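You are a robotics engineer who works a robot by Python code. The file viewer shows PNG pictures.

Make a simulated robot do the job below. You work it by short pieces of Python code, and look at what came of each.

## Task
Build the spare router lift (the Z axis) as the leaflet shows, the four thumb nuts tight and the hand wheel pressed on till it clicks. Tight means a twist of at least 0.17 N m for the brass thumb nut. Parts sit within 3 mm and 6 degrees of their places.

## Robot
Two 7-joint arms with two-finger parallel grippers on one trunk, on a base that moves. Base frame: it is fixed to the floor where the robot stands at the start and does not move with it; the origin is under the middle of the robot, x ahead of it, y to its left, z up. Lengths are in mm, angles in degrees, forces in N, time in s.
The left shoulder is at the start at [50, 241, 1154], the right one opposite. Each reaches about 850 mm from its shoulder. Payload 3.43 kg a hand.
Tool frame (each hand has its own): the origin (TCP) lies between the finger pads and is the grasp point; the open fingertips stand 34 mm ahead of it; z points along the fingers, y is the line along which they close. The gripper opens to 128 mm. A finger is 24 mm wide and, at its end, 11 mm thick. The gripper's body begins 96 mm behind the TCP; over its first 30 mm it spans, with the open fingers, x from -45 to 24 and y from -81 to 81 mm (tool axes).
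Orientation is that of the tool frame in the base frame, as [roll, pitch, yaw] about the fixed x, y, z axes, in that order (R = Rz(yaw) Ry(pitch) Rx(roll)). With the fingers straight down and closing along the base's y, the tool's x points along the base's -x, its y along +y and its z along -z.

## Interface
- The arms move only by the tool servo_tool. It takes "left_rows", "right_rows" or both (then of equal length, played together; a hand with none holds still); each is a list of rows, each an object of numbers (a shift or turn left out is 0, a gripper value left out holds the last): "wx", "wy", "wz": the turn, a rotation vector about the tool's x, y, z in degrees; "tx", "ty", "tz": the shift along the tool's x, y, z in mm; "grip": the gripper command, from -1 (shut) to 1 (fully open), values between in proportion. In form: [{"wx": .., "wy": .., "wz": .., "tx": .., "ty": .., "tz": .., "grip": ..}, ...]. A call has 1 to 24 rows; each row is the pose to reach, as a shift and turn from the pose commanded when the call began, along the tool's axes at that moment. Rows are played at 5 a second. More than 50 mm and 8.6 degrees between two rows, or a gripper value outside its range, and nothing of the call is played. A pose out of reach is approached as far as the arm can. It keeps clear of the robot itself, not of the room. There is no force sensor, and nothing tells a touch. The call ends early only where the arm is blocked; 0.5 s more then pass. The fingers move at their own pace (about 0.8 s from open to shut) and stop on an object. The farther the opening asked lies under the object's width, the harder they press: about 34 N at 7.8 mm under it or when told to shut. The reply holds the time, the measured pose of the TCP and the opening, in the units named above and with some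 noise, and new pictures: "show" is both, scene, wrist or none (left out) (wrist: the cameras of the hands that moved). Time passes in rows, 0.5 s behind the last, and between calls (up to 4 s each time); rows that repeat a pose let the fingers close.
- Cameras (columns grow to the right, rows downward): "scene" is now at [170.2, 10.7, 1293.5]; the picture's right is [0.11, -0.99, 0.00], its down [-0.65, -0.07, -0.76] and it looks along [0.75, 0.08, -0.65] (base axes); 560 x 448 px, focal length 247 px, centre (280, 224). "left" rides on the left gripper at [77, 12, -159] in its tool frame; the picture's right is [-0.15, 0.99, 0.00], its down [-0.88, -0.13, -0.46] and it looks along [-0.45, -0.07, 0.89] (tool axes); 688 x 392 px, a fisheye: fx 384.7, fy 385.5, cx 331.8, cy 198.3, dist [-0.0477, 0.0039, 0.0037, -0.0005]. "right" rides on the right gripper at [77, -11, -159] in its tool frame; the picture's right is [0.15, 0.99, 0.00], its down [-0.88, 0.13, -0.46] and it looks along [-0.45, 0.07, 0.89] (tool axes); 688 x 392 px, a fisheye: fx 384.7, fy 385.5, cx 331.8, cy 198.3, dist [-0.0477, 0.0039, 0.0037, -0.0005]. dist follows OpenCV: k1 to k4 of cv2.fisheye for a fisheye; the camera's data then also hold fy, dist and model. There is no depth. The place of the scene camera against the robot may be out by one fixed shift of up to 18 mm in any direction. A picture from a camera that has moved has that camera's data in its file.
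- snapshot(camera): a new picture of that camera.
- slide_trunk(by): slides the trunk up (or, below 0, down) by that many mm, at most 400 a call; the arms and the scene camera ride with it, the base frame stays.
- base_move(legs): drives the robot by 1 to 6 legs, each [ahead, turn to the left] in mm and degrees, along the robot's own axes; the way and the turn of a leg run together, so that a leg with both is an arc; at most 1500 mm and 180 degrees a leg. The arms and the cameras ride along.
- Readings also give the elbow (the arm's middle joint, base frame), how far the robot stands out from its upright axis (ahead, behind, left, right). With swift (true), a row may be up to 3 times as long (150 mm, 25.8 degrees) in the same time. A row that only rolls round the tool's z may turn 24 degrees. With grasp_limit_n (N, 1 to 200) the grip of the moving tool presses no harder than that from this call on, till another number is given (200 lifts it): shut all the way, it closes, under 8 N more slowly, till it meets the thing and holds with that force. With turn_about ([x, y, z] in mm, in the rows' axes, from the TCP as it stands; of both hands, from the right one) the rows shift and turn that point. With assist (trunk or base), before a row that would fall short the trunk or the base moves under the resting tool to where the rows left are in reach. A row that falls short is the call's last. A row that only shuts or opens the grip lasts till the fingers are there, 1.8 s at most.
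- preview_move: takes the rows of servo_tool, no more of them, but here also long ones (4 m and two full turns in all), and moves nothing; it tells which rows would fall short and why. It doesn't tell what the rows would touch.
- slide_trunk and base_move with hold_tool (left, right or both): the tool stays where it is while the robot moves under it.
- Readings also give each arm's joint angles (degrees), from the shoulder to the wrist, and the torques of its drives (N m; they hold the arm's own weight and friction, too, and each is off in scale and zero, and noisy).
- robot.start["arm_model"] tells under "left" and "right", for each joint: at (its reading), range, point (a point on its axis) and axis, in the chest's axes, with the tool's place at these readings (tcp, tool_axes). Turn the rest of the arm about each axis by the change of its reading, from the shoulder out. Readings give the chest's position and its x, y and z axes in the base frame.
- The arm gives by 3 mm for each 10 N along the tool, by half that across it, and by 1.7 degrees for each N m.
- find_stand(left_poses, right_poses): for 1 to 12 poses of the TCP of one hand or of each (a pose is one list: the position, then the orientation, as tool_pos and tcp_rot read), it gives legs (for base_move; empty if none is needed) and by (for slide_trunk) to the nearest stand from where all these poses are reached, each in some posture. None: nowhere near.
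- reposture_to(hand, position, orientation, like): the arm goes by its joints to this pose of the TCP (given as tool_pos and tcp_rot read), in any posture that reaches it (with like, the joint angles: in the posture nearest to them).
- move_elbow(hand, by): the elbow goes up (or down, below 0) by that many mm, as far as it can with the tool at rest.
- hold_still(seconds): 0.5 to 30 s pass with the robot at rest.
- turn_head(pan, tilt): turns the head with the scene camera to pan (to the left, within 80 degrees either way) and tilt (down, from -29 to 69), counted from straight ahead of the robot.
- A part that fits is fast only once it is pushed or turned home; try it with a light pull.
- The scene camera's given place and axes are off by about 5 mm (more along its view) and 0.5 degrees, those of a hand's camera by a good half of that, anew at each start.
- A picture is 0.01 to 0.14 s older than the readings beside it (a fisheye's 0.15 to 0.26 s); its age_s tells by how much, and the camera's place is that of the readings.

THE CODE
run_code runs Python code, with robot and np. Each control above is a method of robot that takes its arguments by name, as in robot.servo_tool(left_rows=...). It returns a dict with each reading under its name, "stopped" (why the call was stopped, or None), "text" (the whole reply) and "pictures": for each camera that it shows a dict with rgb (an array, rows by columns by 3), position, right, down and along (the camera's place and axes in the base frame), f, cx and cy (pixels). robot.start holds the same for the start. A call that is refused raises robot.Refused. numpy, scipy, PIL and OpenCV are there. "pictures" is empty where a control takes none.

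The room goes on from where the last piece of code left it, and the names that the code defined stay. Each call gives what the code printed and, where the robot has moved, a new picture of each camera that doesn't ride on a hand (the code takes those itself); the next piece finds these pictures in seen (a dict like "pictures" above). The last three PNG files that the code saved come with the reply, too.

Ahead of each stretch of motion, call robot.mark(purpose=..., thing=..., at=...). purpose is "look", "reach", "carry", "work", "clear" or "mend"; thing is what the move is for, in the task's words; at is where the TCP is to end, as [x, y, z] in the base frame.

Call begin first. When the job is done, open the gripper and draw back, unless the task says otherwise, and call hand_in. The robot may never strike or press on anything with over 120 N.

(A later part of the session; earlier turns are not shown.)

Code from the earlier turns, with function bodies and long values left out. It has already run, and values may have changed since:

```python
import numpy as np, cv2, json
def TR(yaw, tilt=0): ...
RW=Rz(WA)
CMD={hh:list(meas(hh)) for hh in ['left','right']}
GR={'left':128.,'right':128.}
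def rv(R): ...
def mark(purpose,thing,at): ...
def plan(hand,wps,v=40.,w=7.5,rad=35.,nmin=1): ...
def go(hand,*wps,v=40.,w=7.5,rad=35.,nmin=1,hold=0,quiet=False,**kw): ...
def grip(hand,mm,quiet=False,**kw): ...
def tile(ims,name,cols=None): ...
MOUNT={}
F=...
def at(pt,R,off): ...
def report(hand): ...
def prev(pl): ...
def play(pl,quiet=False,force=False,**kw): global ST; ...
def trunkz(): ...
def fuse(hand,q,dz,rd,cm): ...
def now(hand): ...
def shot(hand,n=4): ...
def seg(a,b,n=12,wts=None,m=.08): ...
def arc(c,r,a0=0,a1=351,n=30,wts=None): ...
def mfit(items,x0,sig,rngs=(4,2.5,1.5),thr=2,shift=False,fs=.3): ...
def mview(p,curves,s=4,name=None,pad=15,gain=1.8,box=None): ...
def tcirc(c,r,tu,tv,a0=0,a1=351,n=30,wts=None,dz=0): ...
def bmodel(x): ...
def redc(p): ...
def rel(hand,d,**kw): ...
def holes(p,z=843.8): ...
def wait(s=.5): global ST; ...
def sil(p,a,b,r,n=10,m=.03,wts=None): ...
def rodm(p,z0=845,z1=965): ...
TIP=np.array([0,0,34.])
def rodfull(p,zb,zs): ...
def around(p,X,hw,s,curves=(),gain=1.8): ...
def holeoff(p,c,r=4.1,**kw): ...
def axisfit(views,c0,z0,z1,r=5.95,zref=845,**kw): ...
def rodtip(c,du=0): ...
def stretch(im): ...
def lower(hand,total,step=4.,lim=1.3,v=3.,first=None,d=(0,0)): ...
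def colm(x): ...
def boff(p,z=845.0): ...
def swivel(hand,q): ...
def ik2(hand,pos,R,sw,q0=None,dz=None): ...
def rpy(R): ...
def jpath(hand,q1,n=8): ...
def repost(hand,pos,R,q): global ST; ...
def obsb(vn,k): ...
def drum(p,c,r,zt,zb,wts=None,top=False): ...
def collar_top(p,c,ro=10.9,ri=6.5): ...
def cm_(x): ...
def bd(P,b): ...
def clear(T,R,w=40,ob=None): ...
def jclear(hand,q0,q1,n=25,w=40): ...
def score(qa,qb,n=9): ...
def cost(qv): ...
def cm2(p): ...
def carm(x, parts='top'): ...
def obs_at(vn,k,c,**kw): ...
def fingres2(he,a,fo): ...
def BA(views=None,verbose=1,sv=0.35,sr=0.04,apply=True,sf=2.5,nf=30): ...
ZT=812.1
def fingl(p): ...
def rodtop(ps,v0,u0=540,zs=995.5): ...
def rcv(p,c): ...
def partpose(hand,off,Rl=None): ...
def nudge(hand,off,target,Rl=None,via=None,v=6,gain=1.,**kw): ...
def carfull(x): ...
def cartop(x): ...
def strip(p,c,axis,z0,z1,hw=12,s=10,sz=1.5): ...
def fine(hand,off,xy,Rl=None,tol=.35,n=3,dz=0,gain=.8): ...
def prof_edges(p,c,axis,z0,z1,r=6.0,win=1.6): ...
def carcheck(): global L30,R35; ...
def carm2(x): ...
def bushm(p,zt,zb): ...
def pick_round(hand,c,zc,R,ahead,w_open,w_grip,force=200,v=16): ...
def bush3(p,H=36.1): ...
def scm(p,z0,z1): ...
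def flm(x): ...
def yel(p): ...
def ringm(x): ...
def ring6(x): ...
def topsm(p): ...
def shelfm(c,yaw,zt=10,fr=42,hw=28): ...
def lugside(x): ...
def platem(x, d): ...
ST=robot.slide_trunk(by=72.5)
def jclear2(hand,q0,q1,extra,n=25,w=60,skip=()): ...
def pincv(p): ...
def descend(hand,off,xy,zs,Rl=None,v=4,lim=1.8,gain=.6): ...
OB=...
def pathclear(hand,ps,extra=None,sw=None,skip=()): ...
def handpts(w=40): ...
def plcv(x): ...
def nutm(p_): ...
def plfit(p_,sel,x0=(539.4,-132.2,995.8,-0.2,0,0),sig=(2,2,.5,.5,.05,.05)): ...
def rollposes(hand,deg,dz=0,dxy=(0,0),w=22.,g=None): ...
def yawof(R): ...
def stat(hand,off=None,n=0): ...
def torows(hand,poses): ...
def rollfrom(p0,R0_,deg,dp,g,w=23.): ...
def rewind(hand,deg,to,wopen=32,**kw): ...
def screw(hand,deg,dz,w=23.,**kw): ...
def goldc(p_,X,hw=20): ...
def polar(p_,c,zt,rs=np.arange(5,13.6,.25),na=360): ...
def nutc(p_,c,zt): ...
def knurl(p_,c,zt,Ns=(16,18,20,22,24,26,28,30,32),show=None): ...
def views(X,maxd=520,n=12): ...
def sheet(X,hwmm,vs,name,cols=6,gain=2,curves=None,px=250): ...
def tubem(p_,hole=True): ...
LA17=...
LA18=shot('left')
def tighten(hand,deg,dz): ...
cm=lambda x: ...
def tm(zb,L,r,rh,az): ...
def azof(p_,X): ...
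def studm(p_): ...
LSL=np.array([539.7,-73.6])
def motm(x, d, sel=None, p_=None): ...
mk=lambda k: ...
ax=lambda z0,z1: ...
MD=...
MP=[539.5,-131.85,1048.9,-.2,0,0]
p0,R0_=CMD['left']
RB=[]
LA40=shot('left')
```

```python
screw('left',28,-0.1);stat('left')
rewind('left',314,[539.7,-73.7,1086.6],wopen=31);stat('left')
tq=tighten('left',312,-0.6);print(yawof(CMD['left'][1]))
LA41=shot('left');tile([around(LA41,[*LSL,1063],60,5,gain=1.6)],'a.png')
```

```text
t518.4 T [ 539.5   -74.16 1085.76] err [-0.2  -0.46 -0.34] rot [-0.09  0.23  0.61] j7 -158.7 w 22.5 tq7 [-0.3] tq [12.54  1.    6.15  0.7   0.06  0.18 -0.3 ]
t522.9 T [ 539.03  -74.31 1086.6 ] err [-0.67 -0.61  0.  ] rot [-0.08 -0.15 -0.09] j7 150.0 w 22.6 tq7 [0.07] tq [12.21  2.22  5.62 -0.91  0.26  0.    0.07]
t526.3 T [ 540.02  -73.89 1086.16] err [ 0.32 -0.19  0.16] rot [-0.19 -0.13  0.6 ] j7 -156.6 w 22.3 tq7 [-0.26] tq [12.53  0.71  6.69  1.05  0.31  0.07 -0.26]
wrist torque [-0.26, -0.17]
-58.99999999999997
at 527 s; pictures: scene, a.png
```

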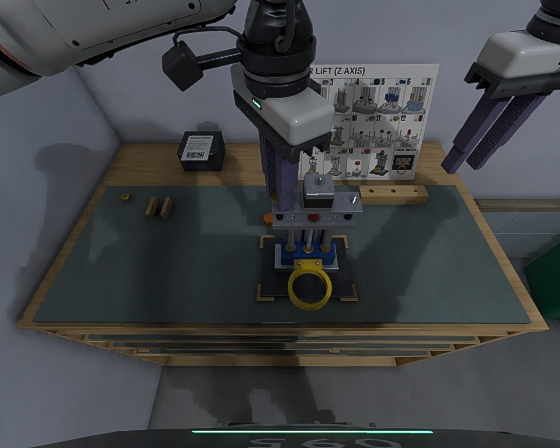

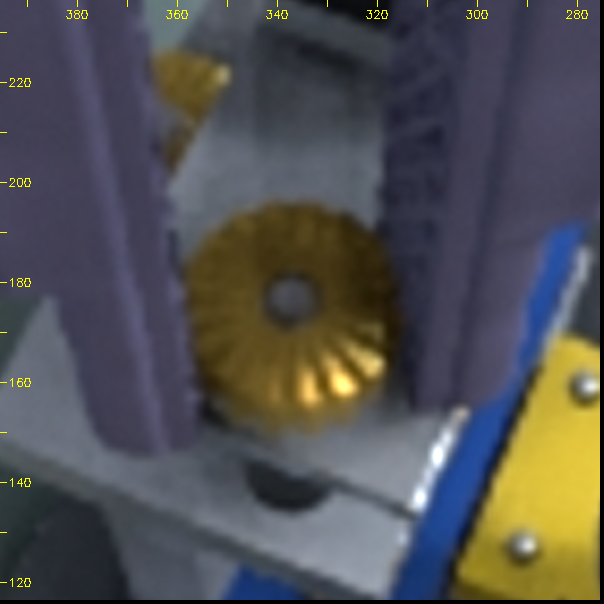

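```python
OB['nut3']=([527,-86,1049],[552,-61,1064])
c=F['n4f'];print(c[:2],nutc(LA17,c,826.),nutc(LA18,c,826.))
R4_=TR(26,9);fw=np.array([np.cos(np.radians(26)),np.sin(np.radians(26)),0])
T4=at(np.array([753.0,367.4,816.3])+.9*fw,R4_,TIP)
q0,Rq=CMD['left'];GR['left']=31
wl=[(q0+[0,0,42],Rq,31),([600,70,1120],TR(-30,4),36),([725,330,985],TR(18,9),40),(T4+[0,0,60],R4_,40),(T4+[0,0,22],R4_,40)]
pl_=plan('left',wl,v=42,w=8.2,rad=22);GR['left']=0;print(len(pl_));m2=pathclear('left',pl_[2:],sw=0)
print(prev({'left':pl_+[(T4,R4_,34)]}))
```

```text
[753.05 367.26] [752.97 367.58  12.32   2.99] [752.69 367.26  12.29   3.05]
18
{'wall': 31, 'lsL': 28, 'mplate': 43, 'nut3': 28} elbow v max 379 q end [75, 39, -85, 39, -98, 71, -153]
every row is in reach
at 527 s; pictures: scene
```

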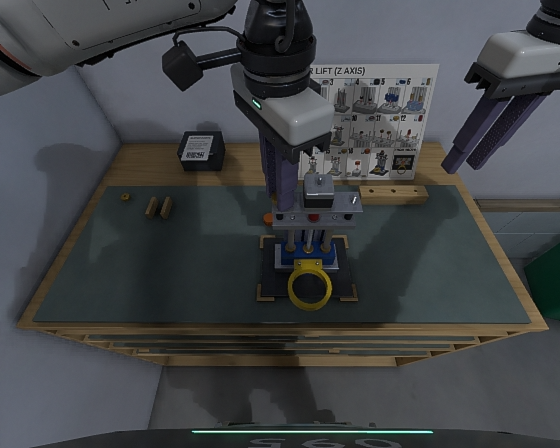

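```python
YW=34;R4_=TR(YW,9);fw=np.array([np.cos(np.radians(YW)),np.sin(np.radians(YW)),0])
T4=at(np.array([752.9,367.4,816.3])+.9*fw,R4_,TIP);GR['left']=31
wl=[(q0+[0,0,42],Rq,31),([610,60,1120],TR(-15,4),36),([725,325,985],TR(30,9),40),(T4+[0,0,60],R4_,40),(T4+[0,0,22],R4_,40)]
pl_=plan('left',wl,v=42,w=8.2,rad=22);GR['left']=0;print(len(pl_));m2=pathclear('left',pl_[2:],sw=0)
q=np.array(ST['left_joint angles']);o=[]
for p_,R_,g_ in pl_:
    q,e,el,s=ik2('left',p_,R_,0,q);o.append((round(q[6]),round(el[1])))
print(o)
if m2>15 and max(a[1] for a in o)<395:
    mark('clear','third thumb nut',q0+[0,0,42])
    grip('left',31,quiet=True,grasp_limit_n=200)
    mark('reach','fourth thumb nut',T4)
    play({'left':pl_});wait();print(ST['stands out'])
    LA42=shot('left');RA42=shot('right');SA42=shot('scene');x4=nutc(LA42,[752.9,367.4],826.);print(x4)
    tile([around(LA42,[x4[0],x4[1],823],70,5,[arc([x4[0],x4[1],826.],x4[2]),arc([x4[0],x4[1],826.],x4[3])],gain=1.6),around(RA42,[*LSL,1060],40,9,[arc([*LSL,1062.9],12.1),arc([*LSL,1062.9],3.1)],gain=1.6)],'a.png')
```

```text
19
{'wall': 34, 'lsL': 28, 'mplate': 43, 'motor': 36, 'nut3': 29} elbow v max 372 q end [75, 38, -85, 38, -99, 71, -144]
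[(-158, 215), (-159, 215), (-154, 234), (-149, 255), (-145, 274), (-140, 291), (-136, 306), (-134, 323), (-134, 340), (-133, 353), (-133, 362), (-133, 369), (-133, 372), (-133, 372), (-134, 367), (-137, 357), (-142, 340), (-144, 329), (-144, 326)]
left t531.8 pos [747.59 365.12 872.31] err [-1.65  0.19  0.42] rot [-0.2  -0.01 -0.22] w 39.1 q [77, 38, -90, 39, -95, 70, -144] elb [423, 327, 1172]
[665.0, 280.0, 514.0, 539.0]
[752.56 366.55  12.35   3.09]
at 532 s; pictures: scene, a.png
```

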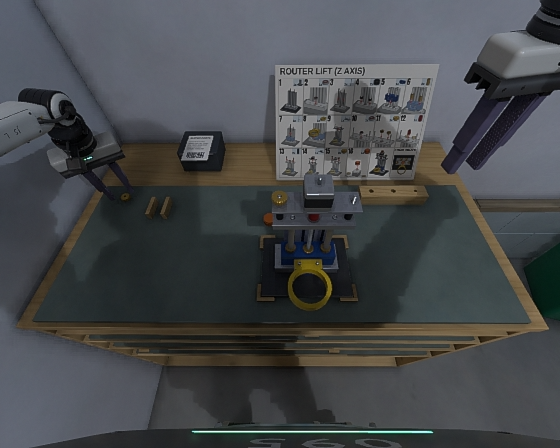

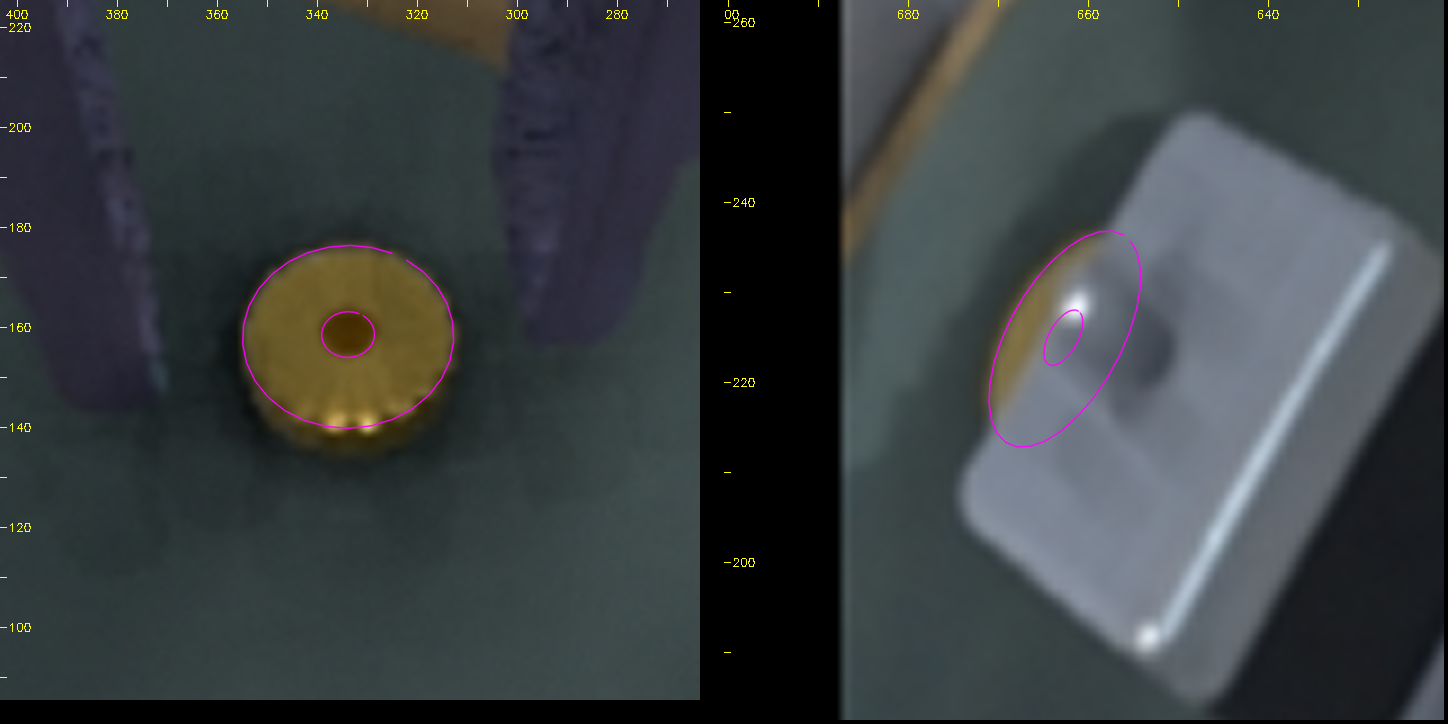

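```python
el=now('left')[0]-CMD['left'][0]
T4=at(np.array([752.6,366.7,816.3])+.9*fw,R4_,TIP)-el*[.6,.6,.6]
go('left',(T4+[0,0,12],R4_,36),(T4,R4_,34),v=14,rad=4)
grip('left',0,grasp_limit_n=15);wait()
LA43=shot('left');T,R=now('left');x4=nutc(LA43,[752.6,366.7],826.);print(x4)
NB=R.T@(np.array([x4[0],x4[1],ZT])-T);NR=R.T;print('nut bottom in tool',NB)
tile([around(LA43,[x4[0],x4[1],823],70,5,[arc([x4[0],x4[1],826.],x4[2]),arc([x4[0],x4[1],826.],x4[3])],gain=2)],'a.png')
LSR=np.array([539.3,-189.9])
RP=TR(0,9);p0=CMD['left'][0];tg=at([*LSR,1070.5],RP,NB)
wps=[(p0+[-4,-2,60],R4_,0),([700,270,1020],TR(30,9),0),([610,-20,1150],TR(10,9),0),([560,-170,1165],RP,0),(tg+[0,0,30],RP,0),(tg,RP,0)]
pl_=plan('left',wps,v=42,w=8.2,rad=28);print(len(pl_));m=pathclear('left',[(a,b,23) for a,b,c_ in pl_],extra=np.array([NB]),sw=3)
pr=plan('right',[([580,-432,1105],TR(4,0),34)],v=20);pr=[(CMD['right'][0],CMD['right'][1],34)]*6+pr;pathclear('right',pr);print(prev({'left':pl_,'right':pr}))
```

```text
left t533.5 pos [750.29 364.41 849.6 ] err [ 0.31  0.04 -0.07] rot [-0.2   0.03 -0.16] w 33.6 q [75, 35, -90, 34, -94, 67, -146] elb [433, 316, 1160]
left t534.9 pos [750.07 365.05 849.7 ] err [0.1  0.68 0.02] rot [-0.13  0.03 -0.17] w 22.2 q [75, 36, -90, 34, -95, 67, -146] elb [433, 316, 1160]
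[752.94 367.46  12.18   3.14]
nut bottom in tool [ 2.14  0.46 37.72]
21
{'wall': 35, 'lsR': 6, 'mplate': 22, 'motor': 15, 'shaft': 27} elbow v max 372 q end [102, -5, -82, 83, -88, 98, -92]
{} elbow v max -564 q end [118, 60, -107, 98, -75, 96, -148]
every row is in reach
at 535 s; pictures: scene, a.png
```

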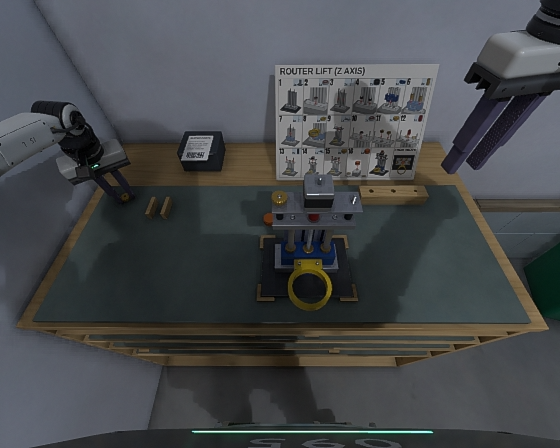

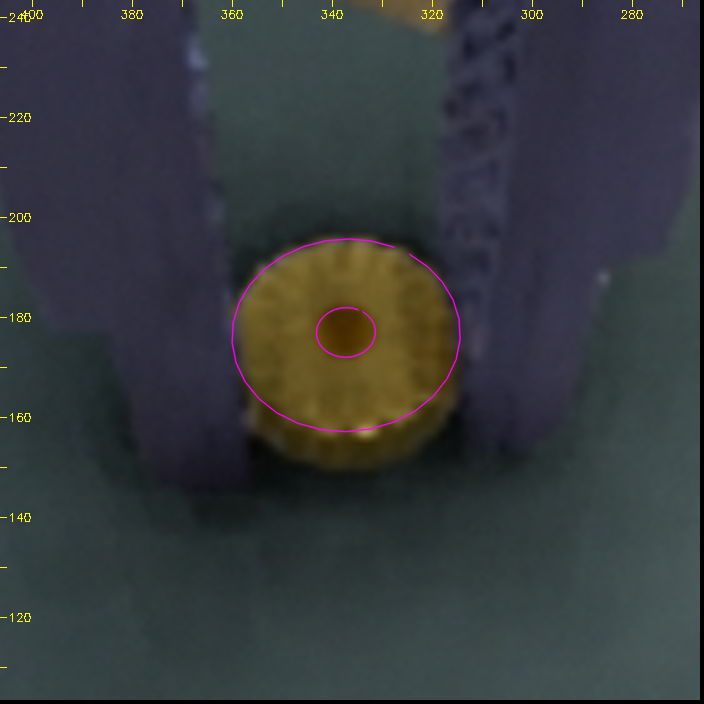

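```python
mark('carry','fourth thumb nut',at([*LSR,1053],RP,NB))
play({'left':pl_,'right':pr});wait()
LA44=shot('left');RA44=shot('right')
T,R=now('left');nb=T+R@NB;print(nb,rv(R@NR))
x2=nutc(LA44,nb,nb[2]+13.9);print('nut',x2)
x,sd,r=mfit([(LA44,lambda x:motm(x,MD,('eR','nR','nL')))],MP,[2,2,.05,.1,.05,.05],rngs=(2,1.5));print(x,sd,r)
az=azof(LA44,[*LSR,1049]);print(mfit([(LA44,lambda x:[arc([x[0],x[1],1048.9],3.5,az-50,az+50,10)])],LSR,[2,2],rngs=(2,1.5)))
xr,sd,r=mfit([(RA44,lambda x:sil(RA44,[x[0],x[1],1051],[x[0],x[1],1063],2.9,8))],LSR,[1,1],rngs=(1.5,1.5));print('stud by right',xr,sd)
tile([around(LA44,[*LSR,1060],110,4,motm(MP,MD,None,LA44)+[arc([*x2[:2],nb[2]+13.9],12.2)],gain=1.5),around(RA44,[*LSR,1065],45,9,[arc(nb,6),arc([*LSR,1064],2.8),arc(nb+[0,0,13.9],12.2)],gain=1.6)],'a.png')
```

```text
left t540.0 pos [ 534.35 -189.02 1108.  ] err [-1.17  1.34 -0.09] rot [-0.24  0.15 -0.  ] w 22.3 q [104, -4, -85, 84, -85, 95, -92] elb [474, 109, 1311]
right t540.0 pos [ 579.49 -433.12 1104.17] err [-0.51 -1.12 -0.83] rot [0.14 0.09 0.2 ] w 34.2 q [114, 61, -101, 98, -77, 98, -148] elb [330, -593, 1292]
[ 538.58 -188.35 1071.  ] [ -0.09  -0.04 -33.76]
nut [ 538.23 -188.38   12.03    3.12]
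[ 539.59 -131.53 1048.9    -0.26    0.      0.01] [0.13 0.24 0.06 0.12 0.06 0.06] 0.2
(array([ 538.93, -189.24]), array([0.24, 0.33]), 0.19)
stud by right [ 539.32 -189.79] [0.22 1.26]
at 541 s; pictures: scene, a.png
```

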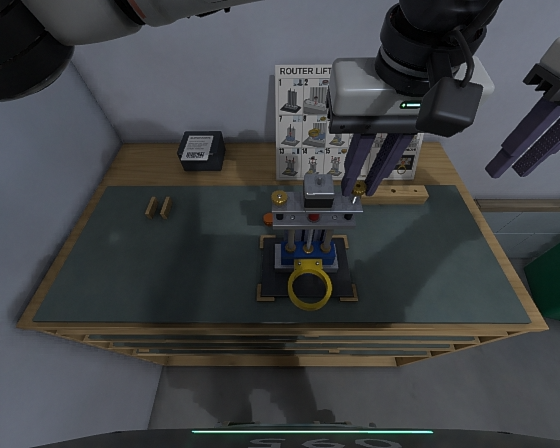

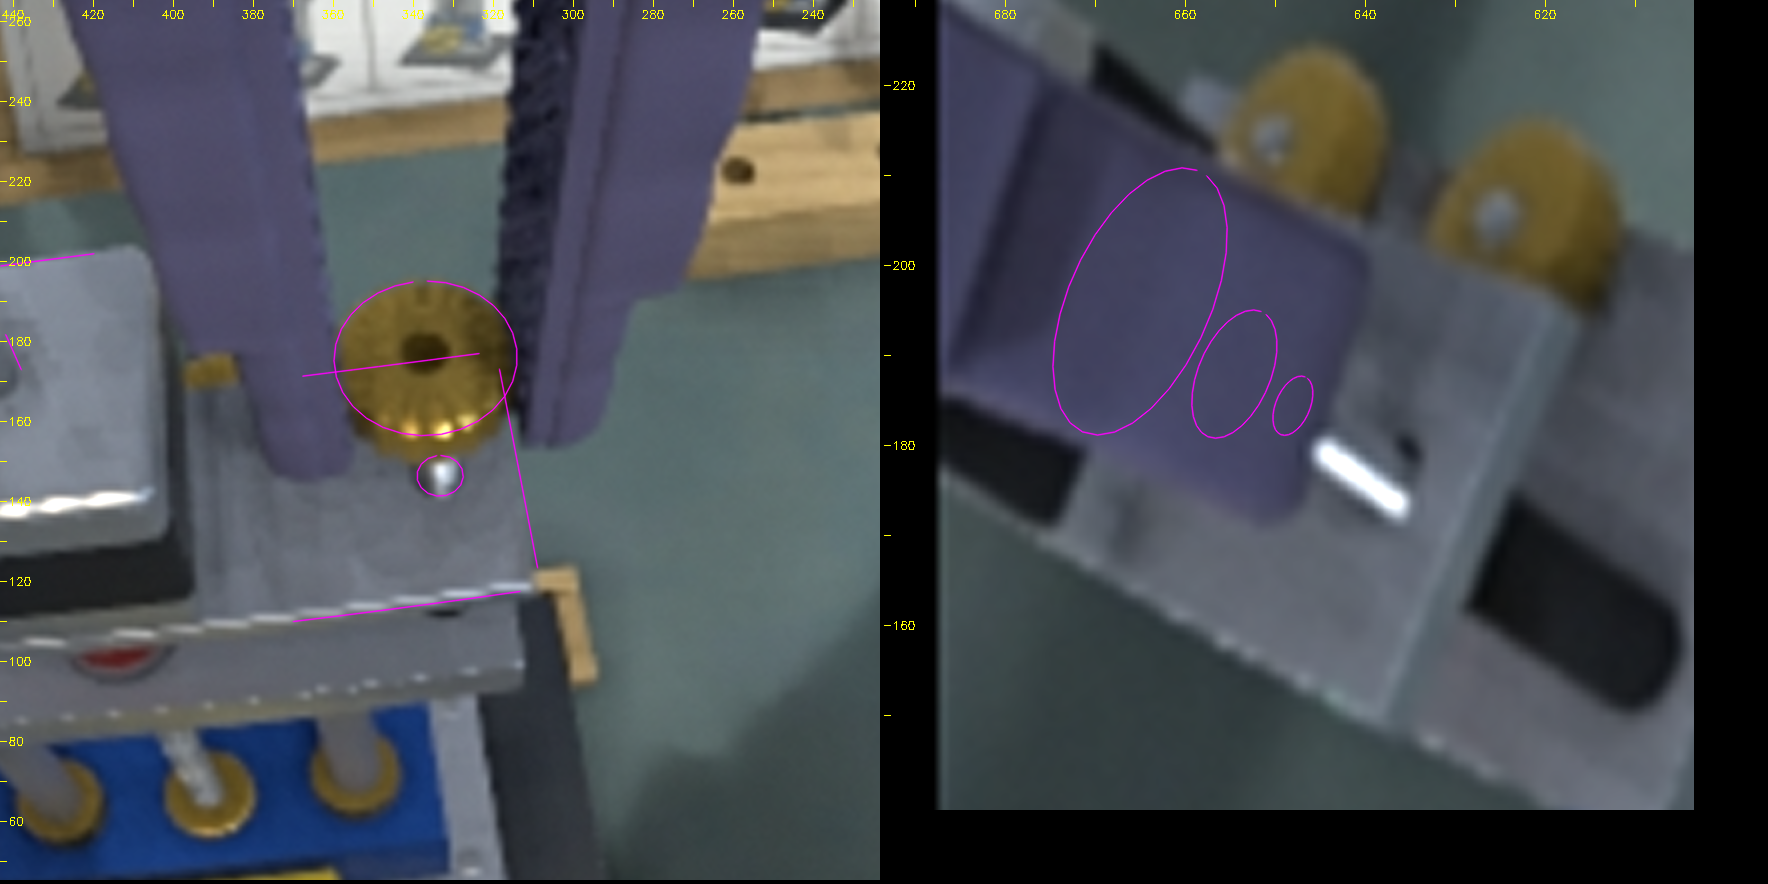

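```python
ok=descend('left',NB,(539.3,-189.5),[1065.5,1061.5,1057.5],lim=1.7,gain=.5);print(ok)
if ok:
    T,R=now('left');nb=T+R@NB
    go('left',(CMD['left'][0]+[0,0,1052.0-nb[2]],),v=4,quiet=True)
wait();stat('left');print(partpose('left',NB))
LA45=shot('left');T,R=now('left');nb=T+R@NB
cv_=[arc(nb+[0,0,13.9],12.2),arc(nb+[0,0,13.9],3.1)]
tile([around(LA45,nb+[0,0,10],60,6,cv_,gain=1.6)],'a.png')
```

```text
to 1065.5 part [ 538.39 -189.28 1065.35] rot None err [-1.25  1.28  0.35]
to 1061.5 part [ 539.5  -190.16 1061.15] rot None err [-0.62  0.43 -0.  ]
to 1057.5 part [ 539.34 -190.25 1057.9 ] rot None err [-0.74  0.01  0.4 ]
True
t544.0 T [ 535.38 -190.08 1090.51] err [-0.95  0.53  1.31] rot [-0.1   0.1   0.03] j7 -91.3 w 22.1 tq7 [0.16] tq [11.42  1.82  5.55 -0.48 -0.06 -0.48  0.16]
(array([ 539.1 , -189.68, 1052.91]), None)
at 544 s; pictures: scene, a.png
```

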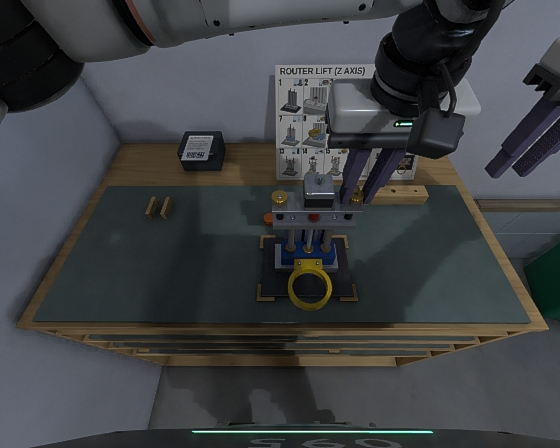

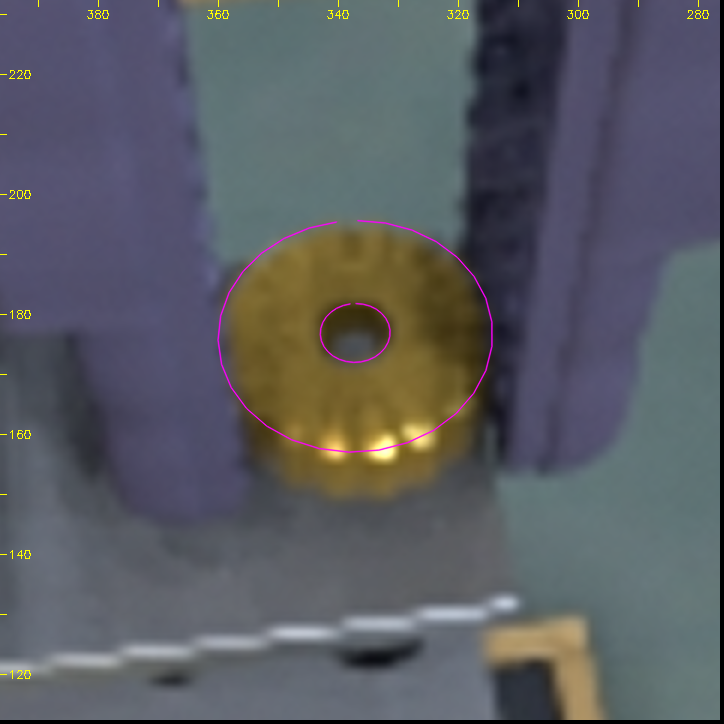

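```python
OB['nut4']=([527,-202,1049],[552,-177,1068])
c=F['whl'];qn=np.array(ST['left_joint angles'])
for yaw,tilt in ((0,0),(-15,0),(-20,0),(-25,0),(-30,0),(-35,0),(-20,-5),(-25,-5),(-10,-8),(180,0)):
    R=TR(yaw,tilt);T=at([c[0],c[1],817],R,TIP);q0=qn.copy();q0[6]=np.clip(-120+yaw,-170,170)
    q,e,el,s=ik2('left',T,R,3,q0)
    print(yaw,tilt,np.round(q).astype(int).tolist(),e,np.round(el),{k:round(v) for k,v in clear(T,R,46).items() if v<45 and k!='wheel'})
```

```text
0 0 [78, 8, -98, 58, -95, 76, -128] 0.0 [ 478.  172. 1163.] {'frame': 0, 'lsL': 14, 'nutL': 15, 'screw': 41, 'mplate': 0, 'motor': 28, 'nut3': 13}
-15 0 [78, 8, -98, 58, -95, 76, -143] 0.0 [ 478.  172. 1163.] {'frame': 5, 'lsL': 20, 'nutR': 44, 'nutL': 35, 'mplate': 10, 'nut3': 15}
-20 0 [78, 8, -98, 58, -95, 76, -148] 0.0 [ 478.  172. 1163.] {'frame': 14, 'lsL': 30, 'nutR': 40, 'nutL': 34, 'mplate': 18, 'nut3': 23}
-25 0 [78, 8, -98, 58, -95, 76, -153] 0.0 [ 478.  172. 1163.] {'frame': 23, 'lsL': 40, 'nutR': 38, 'nutL': 27, 'mplate': 26, 'nut3': 33}
-30 0 [78, 8, -98, 58, -95, 76, -158] 0.0 [ 478.  172. 1163.] {'frame': 23, 'nutR': 38, 'nutL': 21, 'mplate': 35, 'nut3': 40}
-35 0 [78, 8, -98, 58, -95, 76, -163] 0.0 [ 478.  172. 1163.] {'frame': 18, 'nutR': 41, 'nutL': 16, 'mplate': 40, 'motor': 40}
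-20 -5 [78, 2, -98, 47, -91, 80, -154] 0.0 [ 479.  143. 1161.] {'frame': 8, 'lsL': 34, 'nutL': 42, 'mplate': 16, 'nut3': 21}
-25 -5 [78, 2, -98, 47, -91, 80, -159] 0.0 [ 479.  142. 1161.] {'frame': 16, 'lsL': 40, 'nutL': 43, 'mplate': 25, 'nut3': 28}
-10 -8 [78, -1, -98, 39, -88, 83, -150] 0.0 [ 477.  125. 1159.] {'frame': 12, 'lsL': 39, 'nutL': 27, 'mplate': 22, 'nut3': 30}
180 0 [78, 8, -98, 58, -95, 76, 52] 0.0 [ 478.  172. 1163.] {'frame': 44, 'nutR': 43, 'nutL': 42}
at 544 s; pictures: none, as the robot has not moved
```

```python
RWH=TR(-25,0);TW=at([c[0],c[1],817],RWH,TIP);q0,Rq=CMD['left'];GR['left']=32
wl=[(q0+[0,0,62],Rq,32),([660,-70,1140],TR(-18,3),44),(TW+[4,2,150],RWH,48),(TW+[0,0,60],RWH,48),(TW+[0,0,24],RWH,48)]
pl_=plan('left',wl,v=40,w=8,rad=22);GR['left']=0;print(len(pl_));m2=pathclear('left',pl_[2:],skip=('wheel',))
RR=TR(45,0);TN=at([*LSR,1054.5],RR,TIP)
wr=[([556,-270,1135],TR(30,0),34),(TN+[0,0,42],RR,34),(TN+[0,0,19],RR,34)]
pr=[(CMD['right'][0],CMD['right'][1],34)]*6+plan('right',wr,v=36,w=8,rad=22);print(len(pr));m1=pathclear('right',pr,skip=('nut4','lsR'))
n_=max(len(pr),len(pl_));PL=pl_+[pl_[-1]]*n_;PR=pr+[pr[-1]]*n_
from scipy.spatial.distance import cdist
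print([round(cdist(handpts(40)@a[1].T+a[0],handpts(40)@b[1].T+b[0]).min()) for a,b in zip(PL[:n_],PR[:n_])]);print(prev({'left':pl_,'right':pr}))
```

```text
15
{'frame': 27, 'frame/arm': 33, 'lsL': 40, 'nutR': 38, 'nutL': 27, 'nutL/arm': 41, 'mplate': 25, 'motor': 25, 'shaft': 21, 'nut3': 28} elbow v max 188 q end [82, 8, -100, 61, -91, 76, -152]
16
{'screw': 44, 'mplate': 24, 'motor': 9, 'shaft': 27} elbow v max -470 q end [104, 30, -85, 104, -76, 98, -150]
[64, 65, 78, 96, 119, 146, 166, 157, 141, 122, 125, 133, 115, 110, 105, 101]
every row is in reach
at 544 s; pictures: scene
```

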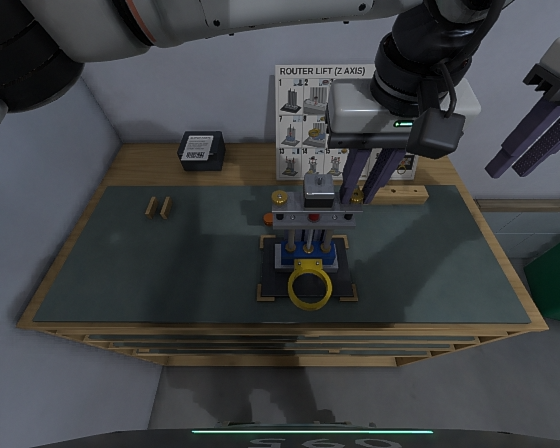

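```python
mark('clear','fourth thumb nut',q0+[0,0,62])
grip('left',32,quiet=True,grasp_limit_n=200)
mark('reach','fourth thumb nut',TN)
play({'left':pl_,'right':pr});wait()
LA46=shot('left');RA46=shot('right')
xw,sd,r=mfit([(LA46,tubem(LA46,False))],F['whl'],[2,2,.05,.3,.1]);print('wheel',xw,sd,r)
xn=nutc(RA46,LSR,1066.9);print('nut',xn)
tile([around(LA46,xw[:3],80,5,tubem(LA46,False)(xw),gain=1.6),around(RA46,[*LSR,1064],80,5,[arc([*xn[:2],1066.9],12.2),arc([*xn[:2],1066.9],3.1)],gain=1.6)],'a.png')
```

```text
left t548.4 pos [670.91 -46.62 873.67] err [-1.07 -1.66 -1.33] rot [-0.12  0.1  -0.14] w 47.5 q [79, 9, -94, 61, -97, 79, -152] elb [479, 181, 1168]
right t548.4 pos [ 538.58 -190.88 1108.3 ] err [-0.72 -0.98  0.8 ] rot [-0.34  0.06  0.  ] w 34.2 q [111, 30, -94, 104, -71, 92, -152] elb [438, -469, 1330]
wheel [671.73 -45.28 829.48  15.58   3.  ] [0.1  0.09 0.06 0.07 0.12] 0.19
nut [ 538.81 -190.3    12.22    3.32]
at 549 s; pictures: scene, a.png
```

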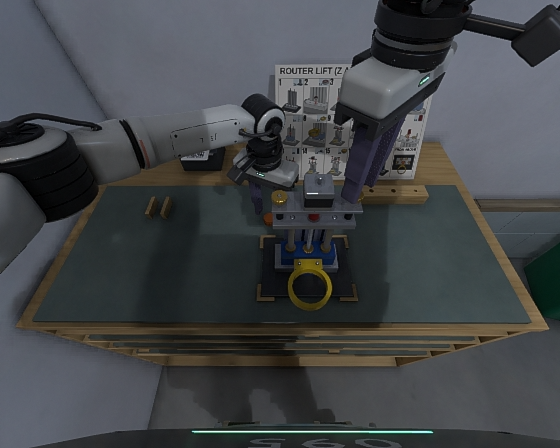

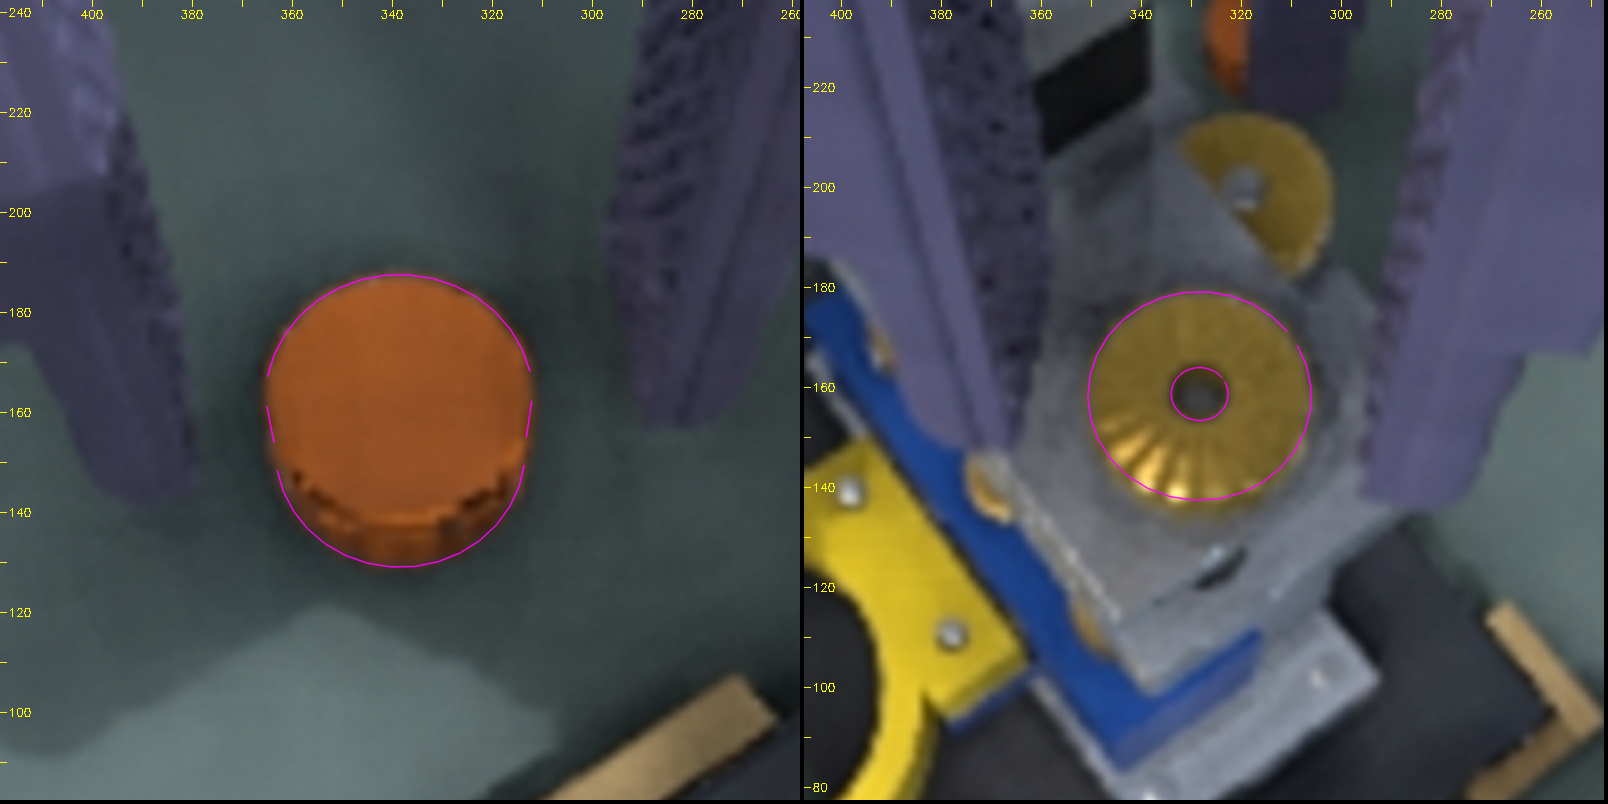

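```python
er=now('right')[0]-CMD['right'][0];el=now('left')[0]-CMD['left'][0]
TN=at([538.9,-190.2,1055.3],RR,TIP)-er*[.6,.8,.5]
TW=at([671.8,-45.2,817.5],RWH,TIP)-el*[.7,.7,.7]
pr=plan('right',[(TN+[0,0,10],RR,33),(TN,RR,32)],v=12,rad=4,nmin=5)
pl_=plan('left',[(TW+[0,0,12],RWH,44),(TW,RWH,41)],v=12,rad=4)
play({'right':pr,'left':pl_})
play({'right':[(TN,RR,0)],'left':[(TW,RWH,0)]},grasp_limit_n=34);wait()
LA47=shot('left');RA47=shot('right')
def wm(p_,zb):
    az=azof(p_,now('left')[0]+[0,0,-34])
    return lambda x:[arc([x[0],x[1],zb+17.4],15.6,az+125,az+235,14),arc([x[0],x[1],zb],15.55,az-45,az+45,12)]
xw,sd,r=mfit([(LA47,wm(LA47,ZT))],[671.8,-45.2],[2,2]);print('wheel',xw,sd,r)
T,R=now('left');WB=R.T@(np.array([*xw,ZT])-T);WR=R.T;print(WB)
xn=nutc(RA47,LSR,1066.9);T,R=now('right');print('nut',xn,R.T@(np.array([*xn[:2],1053])-T))
tile([around(LA47,[*xw,825],70,5,wm(LA47,ZT)(xw),gain=1.6),around(RA47,[*LSR,1064],70,5,[arc([*xn[:2],1066.9],12.2),arc([*xn[:2],1066.9],3.1)],gain=1.6)],'a.png')
print(prev({'right':rollfrom(*CMD['right'],310,[0,0,-2],0)}))
```

```text
right t550.8 pos [ 538.78 -189.91 1089.44] err [-0.44 -0.76  0.59] rot [-0.27  0.1  -0.11] w 37.1 q [109, 31, -95, 105, -73, 90, -151] elb [437, -472, 1316]
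left t550.8 pos [671.72 -44.38 852.85] err [-0.88 -0.05  0.48] rot [-0.06  0.11 -0.02] w 41.7 q [77, 8, -95, 58, -98, 78, -153] elb [479, 173, 1154]
right t551.6 pos [ 538.78 -189.93 1089.44] err [-0.44 -0.78  0.59] rot [-0.27  0.1  -0.17] w 22.0 q [109, 31, -95, 105, -73, 90, -151] elb [437, -472, 1316]
left t551.6 pos [671.57 -45.04 852.9 ] err [-1.02 -0.71  0.52] rot [-0.13  0.08 -0.08] w 29.5 q [77, 8, -95, 59, -98, 77, -153] elb [479, 173, 1154]
wheel [671.65 -44.68] [0.12 0.14] 0.15
[ 0.06  0.48 40.8 ]
nut [ 538.66 -189.61   12.13    3.28] [-0.3   0.38 36.44]
every row is in reach
at 552 s; pictures: scene, a.png
```

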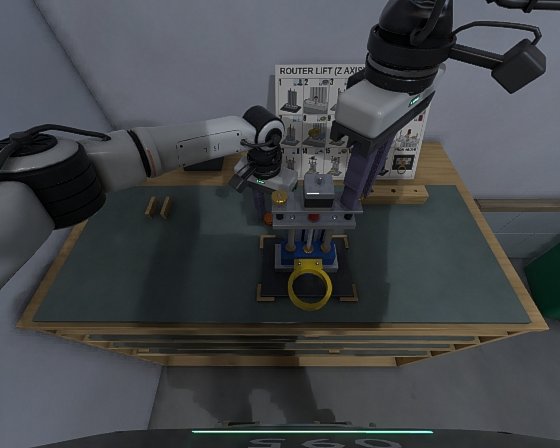

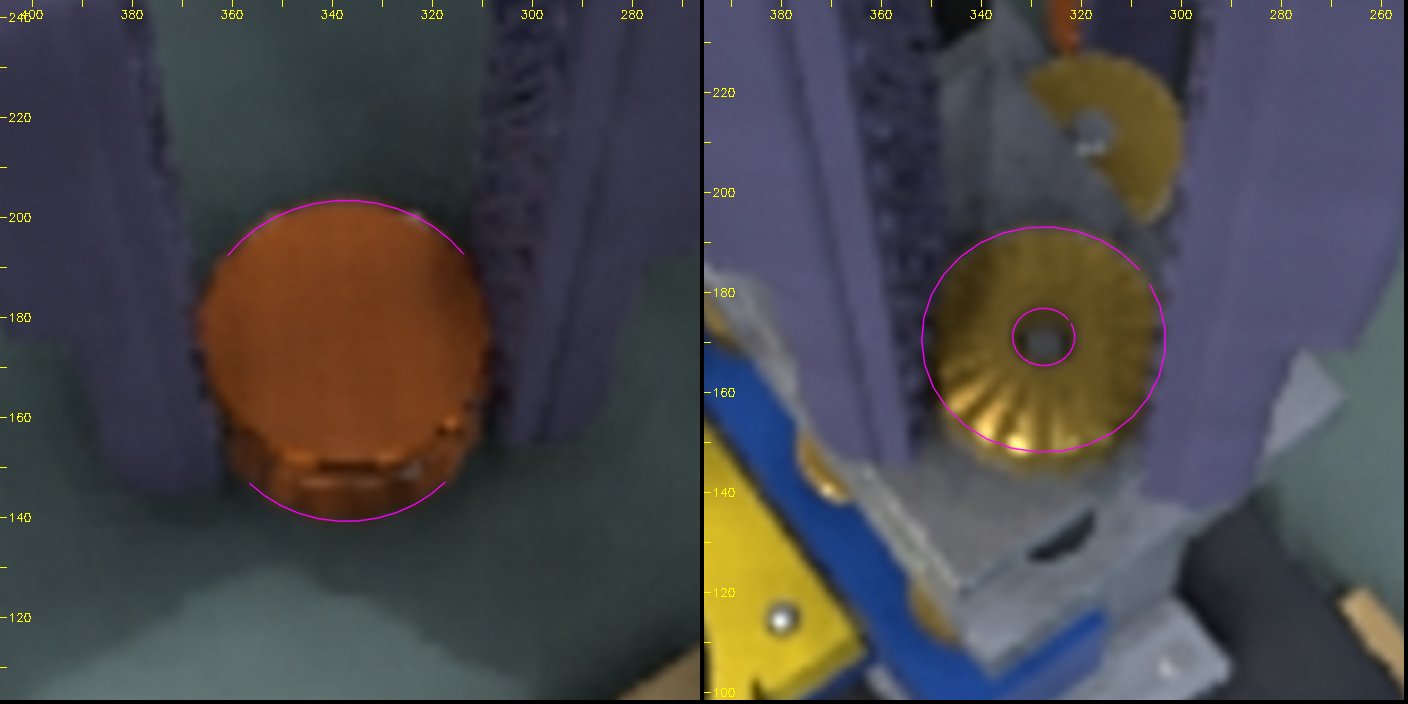

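```python
mark('work','fourth thumb nut',[LSR[0],LSR[1],1086.6])
p0,R0_=CMD['right'];ps=rollfrom(p0,R0_,312,[0,0,-0.8],0);ps=[(a-[0,0,min(1.4,.7*(i+1))],b,g) for i,(a,b,g) in enumerate(ps)]
play({'right':ps},quiet=True);stat('right');wait();RB=[shot('right')]
for k in range(3):
    rewind('right',312,[539.2,-189.4,1087.6 if k==0 else 1087.0],wopen=31);stat('right')
    screw('right',312,-0.8);stat('right');t7=ST['right_joint torques'][6];wait();RB.append(shot('right'))
    if t7>.2: break
tile([around(p_,[*LSR,1063],40,5,gain=2) for p_ in RB],'a.png')
```

```text
t555.5 T [ 539.03 -190.11 1088.39] err [-0.19 -0.97  1.73] rot [-0.04 -0.23  0.04] j7 145.8 w 22.0 tq7 [0.01] tq [10.03 -1.6   2.94 -2.31  0.18 -0.05  0.01]
t560.5 T [ 538.81 -190.37 1088.29] err [-0.39 -0.97  0.69] rot [-0.04 -0.21  0.27] j7 -150.6 w 22.0 tq7 [0.] tq [12.1  -1.71  5.   -1.12 -0.05  0.06  0.  ]
t564.0 T [ 538.58 -189.89 1087.1 ] err [-0.62 -0.49  0.3 ] rot [ 0.09 -0.07 -0.14] j7 146.7 w 22.0 tq7 [0.] tq [11.32 -1.75  3.09 -2.64  0.13  0.02  0.  ]
t569.0 T [ 538.3  -190.08 1087.66] err [-0.9  -0.68  0.66] rot [-0.11  0.13  0.1 ] j7 -150.6 w 22.0 tq7 [-0.01] tq [11.95 -1.76  4.96 -1.12  0.01  0.05 -0.01]
t572.4 T [ 538.47 -190.34 1086.34] err [-0.73 -0.94  0.14] rot [-0.14  0.06 -0.25] j7 147.1 w 22.0 tq7 [-0.02] tq [10.27 -1.97  2.66 -2.11  0.14 -0.01 -0.02]
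t577.7 T [ 538.85 -190.26 1086.66] err [-0.35 -0.86 -0.34] rot [-0.24  0.03  0.35] j7 -150.7 w 22.1 tq7 [-0.04] tq [11.85 -1.78  4.67 -1.23 -0.07  0.11 -0.04]
t581.1 T [ 539.   -190.56 1085.73] err [-0.2  -1.16 -0.47] rot [ 0.05 -0.12  0.01] j7 147.9 w 22.0 tq7 [0.] tq [11.32 -1.67  3.29 -2.45 -0.04 -0.09  0.  ]
at 582 s; pictures: scene, a.png
```

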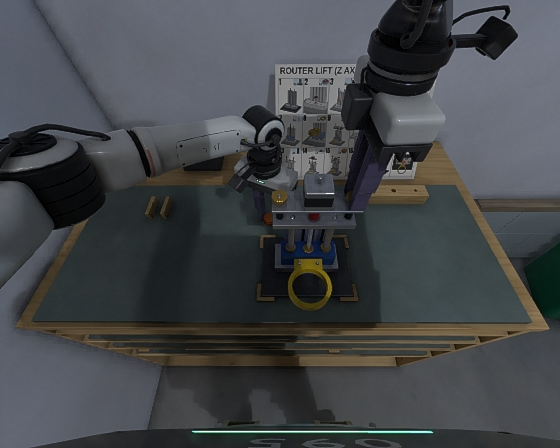

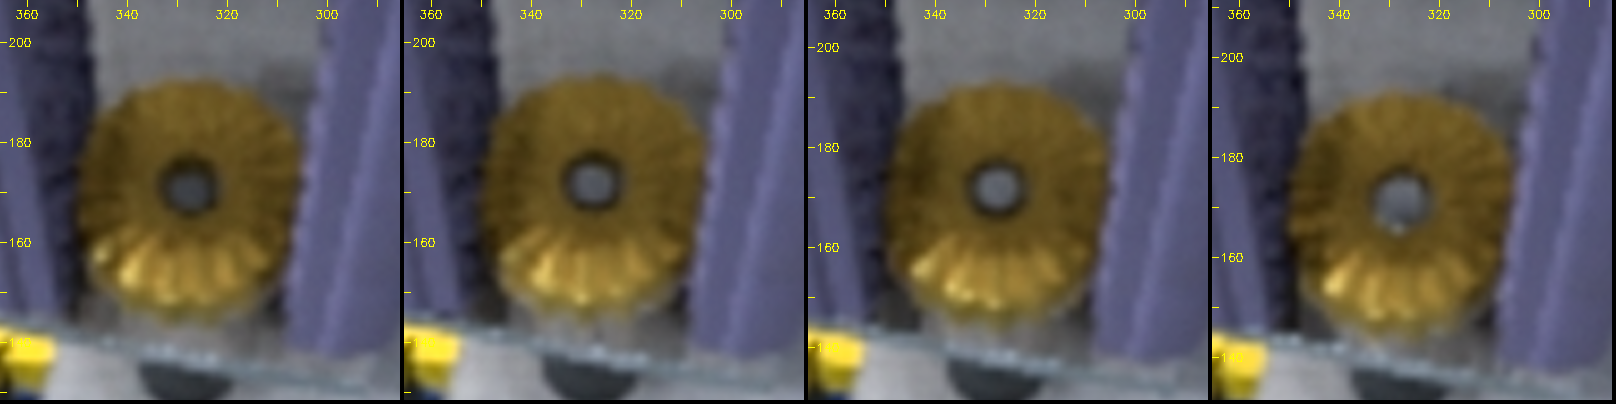

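```python
rewind('right',312,[539.2,-189.4,1086.9],wopen=31);stat('right')
tq=tighten('right',285,-0.5);print(yawof(CMD['right'][1]))
RA48=shot('right');tile([around(RA48,[*LSR,1063],60,5,gain=1.6)],'a.png')
```

```text
t586.3 T [ 538.79 -190.11 1087.42] err [-0.41 -0.71  0.52] rot [ 0.18 -0.11 -0.03] j7 -150.2 w 22.0 tq7 [-0.03] tq [11.93 -1.57  5.02 -1.07 -0.03  0.05 -0.03]
t589.9 T [ 538.81 -189.78 1085.9 ] err [-0.39 -0.38 -0.5 ] rot [0.11 0.06 0.62] j7 123.3 w 23.2 tq7 [0.34] tq [12.2  -0.67  3.99 -2.56 -0.18 -0.01  0.34]
wrist torque [0.34, 0.12]
120.00000000000004
at 590 s; pictures: scene, a.png
```

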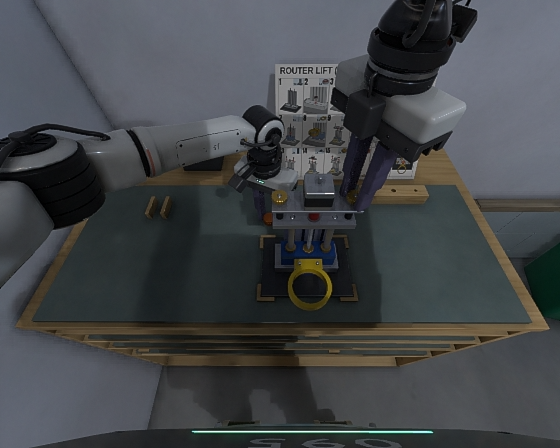

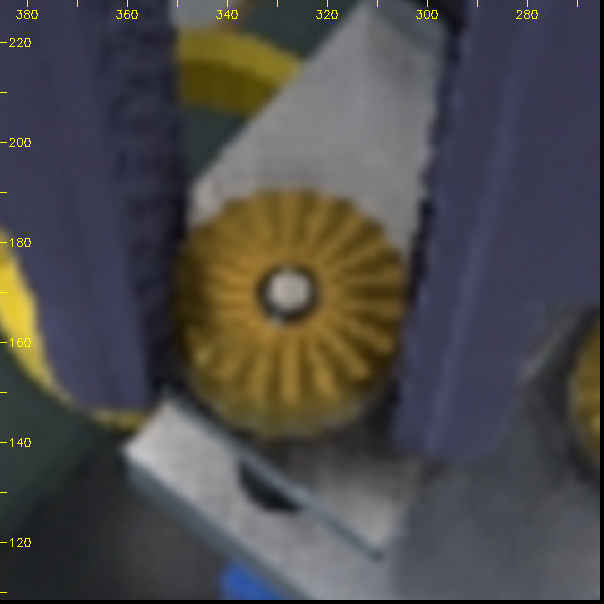

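```python
OB['nut4']=([527,-202,1049],[552,-177,1064]);OB.pop('wheel',None)
SH=np.array([539.6,-131.8]);qn=np.array(ST['right_joint angles']);print(qn,swivel('right',qn))
for yaw,tilt,dist,z in ((120,40,170,1125),(110,40,160,1115),(100,40,160,1115),(100,45,150,1110),(90,45,150,1110),(90,35,150,1110)):
    R=TR(yaw,tilt);fw=np.array([np.cos(np.radians(yaw)),np.sin(np.radians(yaw))]);T=np.r_[SH-dist*fw,z]
    cam=T+R@MOUNT['right'][0];d=np.r_[SH,1092]-cam
    o=[]
    for sw in (30,0):
        q,e,el,s=ik2('right',T,R,sw,qn);o.append((np.round(q).astype(int).tolist(),e,np.round(el).tolist()))
    dc=(R@MOUNT['right'][1]).T@d
    print(yaw,tilt,np.round(T),'dist',round(np.linalg.norm(d)),'depr',round(np.degrees(np.arcsin(-d[2]/np.linalg.norm(d)))),'px',np.round(385*dc[:2]/dc[2]+[332,198]),o)
```

```text
[ 132.    23.6 -123.4  105.5  -54.7   69.9  123.4] 37.80812410699059
120 40 [ 625. -279. 1125.] dist 348 depr 18 px [314. 233.] [([118, 35, -129, 65, -21, 90, 77], 0.0, [414.0, -495.0, 1340.0]), ([99, 40, -92, 65, -45, 99, 90], 0.0, [422.0, -516.0, 1268.0])]
110 40 [ 594. -282. 1115.] dist 335 depr 17 px [313. 241.] [([126, 44, -135, 83, -21, 76, 85], 0.0, [373.0, -535.0, 1355.0]), ([100, 52, -93, 83, -45, 87, 102], 0.0, [381.0, -562.0, 1263.0])]
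100 40 [ 567. -289. 1115.] dist 335 depr 17 px [313. 241.] [([137, 50, -144, 96, -21, 66, 94], 0.0, [329.0, -562.0, 1369.0]), ([103, 61, -95, 96, -47, 79, 113], 0.0, [338.0, -594.0, 1263.0])]
100 45 [ 566. -280. 1110.] dist 326 depr 13 px [315. 228.] [([134, 51, -144, 96, -17, 65, 90], 0.0, [332.0, -565.0, 1360.0]), ([99, 62, -94, 96, -44, 76, 111], 0.0, [336.0, -596.0, 1253.0])]
90 45 [ 540. -282. 1110.] dist 326 depr 13 px [315. 228.] [([142, 61, -146, 109, -26, 56, 104], 0.2, [287.0, -596.0, 1345.0]), ([103, 71, -97, 109, -47, 67, 122], 0.0, [292.0, -618.0, 1254.0])]
90 35 [ 540. -282. 1110.] dist 322 depr 19 px [311. 259.] [([145, 55, -146, 110, -32, 57, 113], 0.1, [296.0, -578.0, 1373.0]), ([107, 67, -97, 110, -55, 72, 131], 0.0, [310.0, -608.0, 1267.0])]
at 590 s; pictures: none, as the robot has not moved
```

```python
p0,R0_=CMD['right'];GR['right']=32;RVW=TR(110,40);PV=np.array([596,-288,1115.])
wr=[(p0+[0,0,36],R0_,32),([572,-250,1132],TR(115,14),60),(PV,RVW,84)]
pr=plan('right',wr,v=30,w=7,rad=15);GR['right']=0;print(len(pr));m1=pathclear('right',pr[2:])
q0=CMD['left'][0];tg=at([*SH,1108],RWH,WB)
wl=[(q0+[2,2,120],RWH,0),([668,-42,1110],RWH,0),([590,-100,1185],RWH,0),(tg+[0,0,24],RWH,0),(tg,RWH,0)]
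pl_=plan('left',wl,v=38,rad=30);print(len(pl_));m2=pathclear('left',[(a,b,31) for a,b,c_ in pl_],extra=np.array([WB+[15.5*np.cos(a),15.5*np.sin(a),0] for a in np.arange(0,6.2,.5)]+[WB]))
pl_=[(q0,RWH,0)]*2+pl_
n_=max(len(pr),len(pl_));PL=pl_+[pl_[-1]]*n_;PR=pr+[pr[-1]]*n_
def armpts(T,R,g): return np.r_[handpts(g)@R.T+T,[T-R[:,2]*k+60*(R[:,0]*np.cos(a)+R[:,1]*np.sin(a)) for k in (180,236,290) for a in np.arange(0,6.2,.6)]]
print([round(cdist(armpts(a[0],a[1],31),armpts(*b)).min()) for a,b in zip(PL[:n_],PR[:n_])]);print(prev({'left':pl_,'right':pr}))
```

```text
10
{'lsR': 31, 'mplate': 42, 'motor': 26, 'nut4': 28} elbow v max -454 q end [130, 40, -144, 82, -14, 76, 80]
15
{'frame': 24, 'frame/arm': 32, 'lsL': 41, 'nutR': 39, 'nutL': 28, 'nutL/arm': 41, 'mplate': 26, 'motor': 19, 'shaft': 6, 'nut3': 31} elbow v max 191 q end [104, 4, -78, 82, -77, 104, -124]
[63, 78, 87, 88, 100, 103, 103, 107, 123, 136, 132, 127, 126, 123, 113, 104, 101]
every row is in reach
at 590 s; pictures: scene
```

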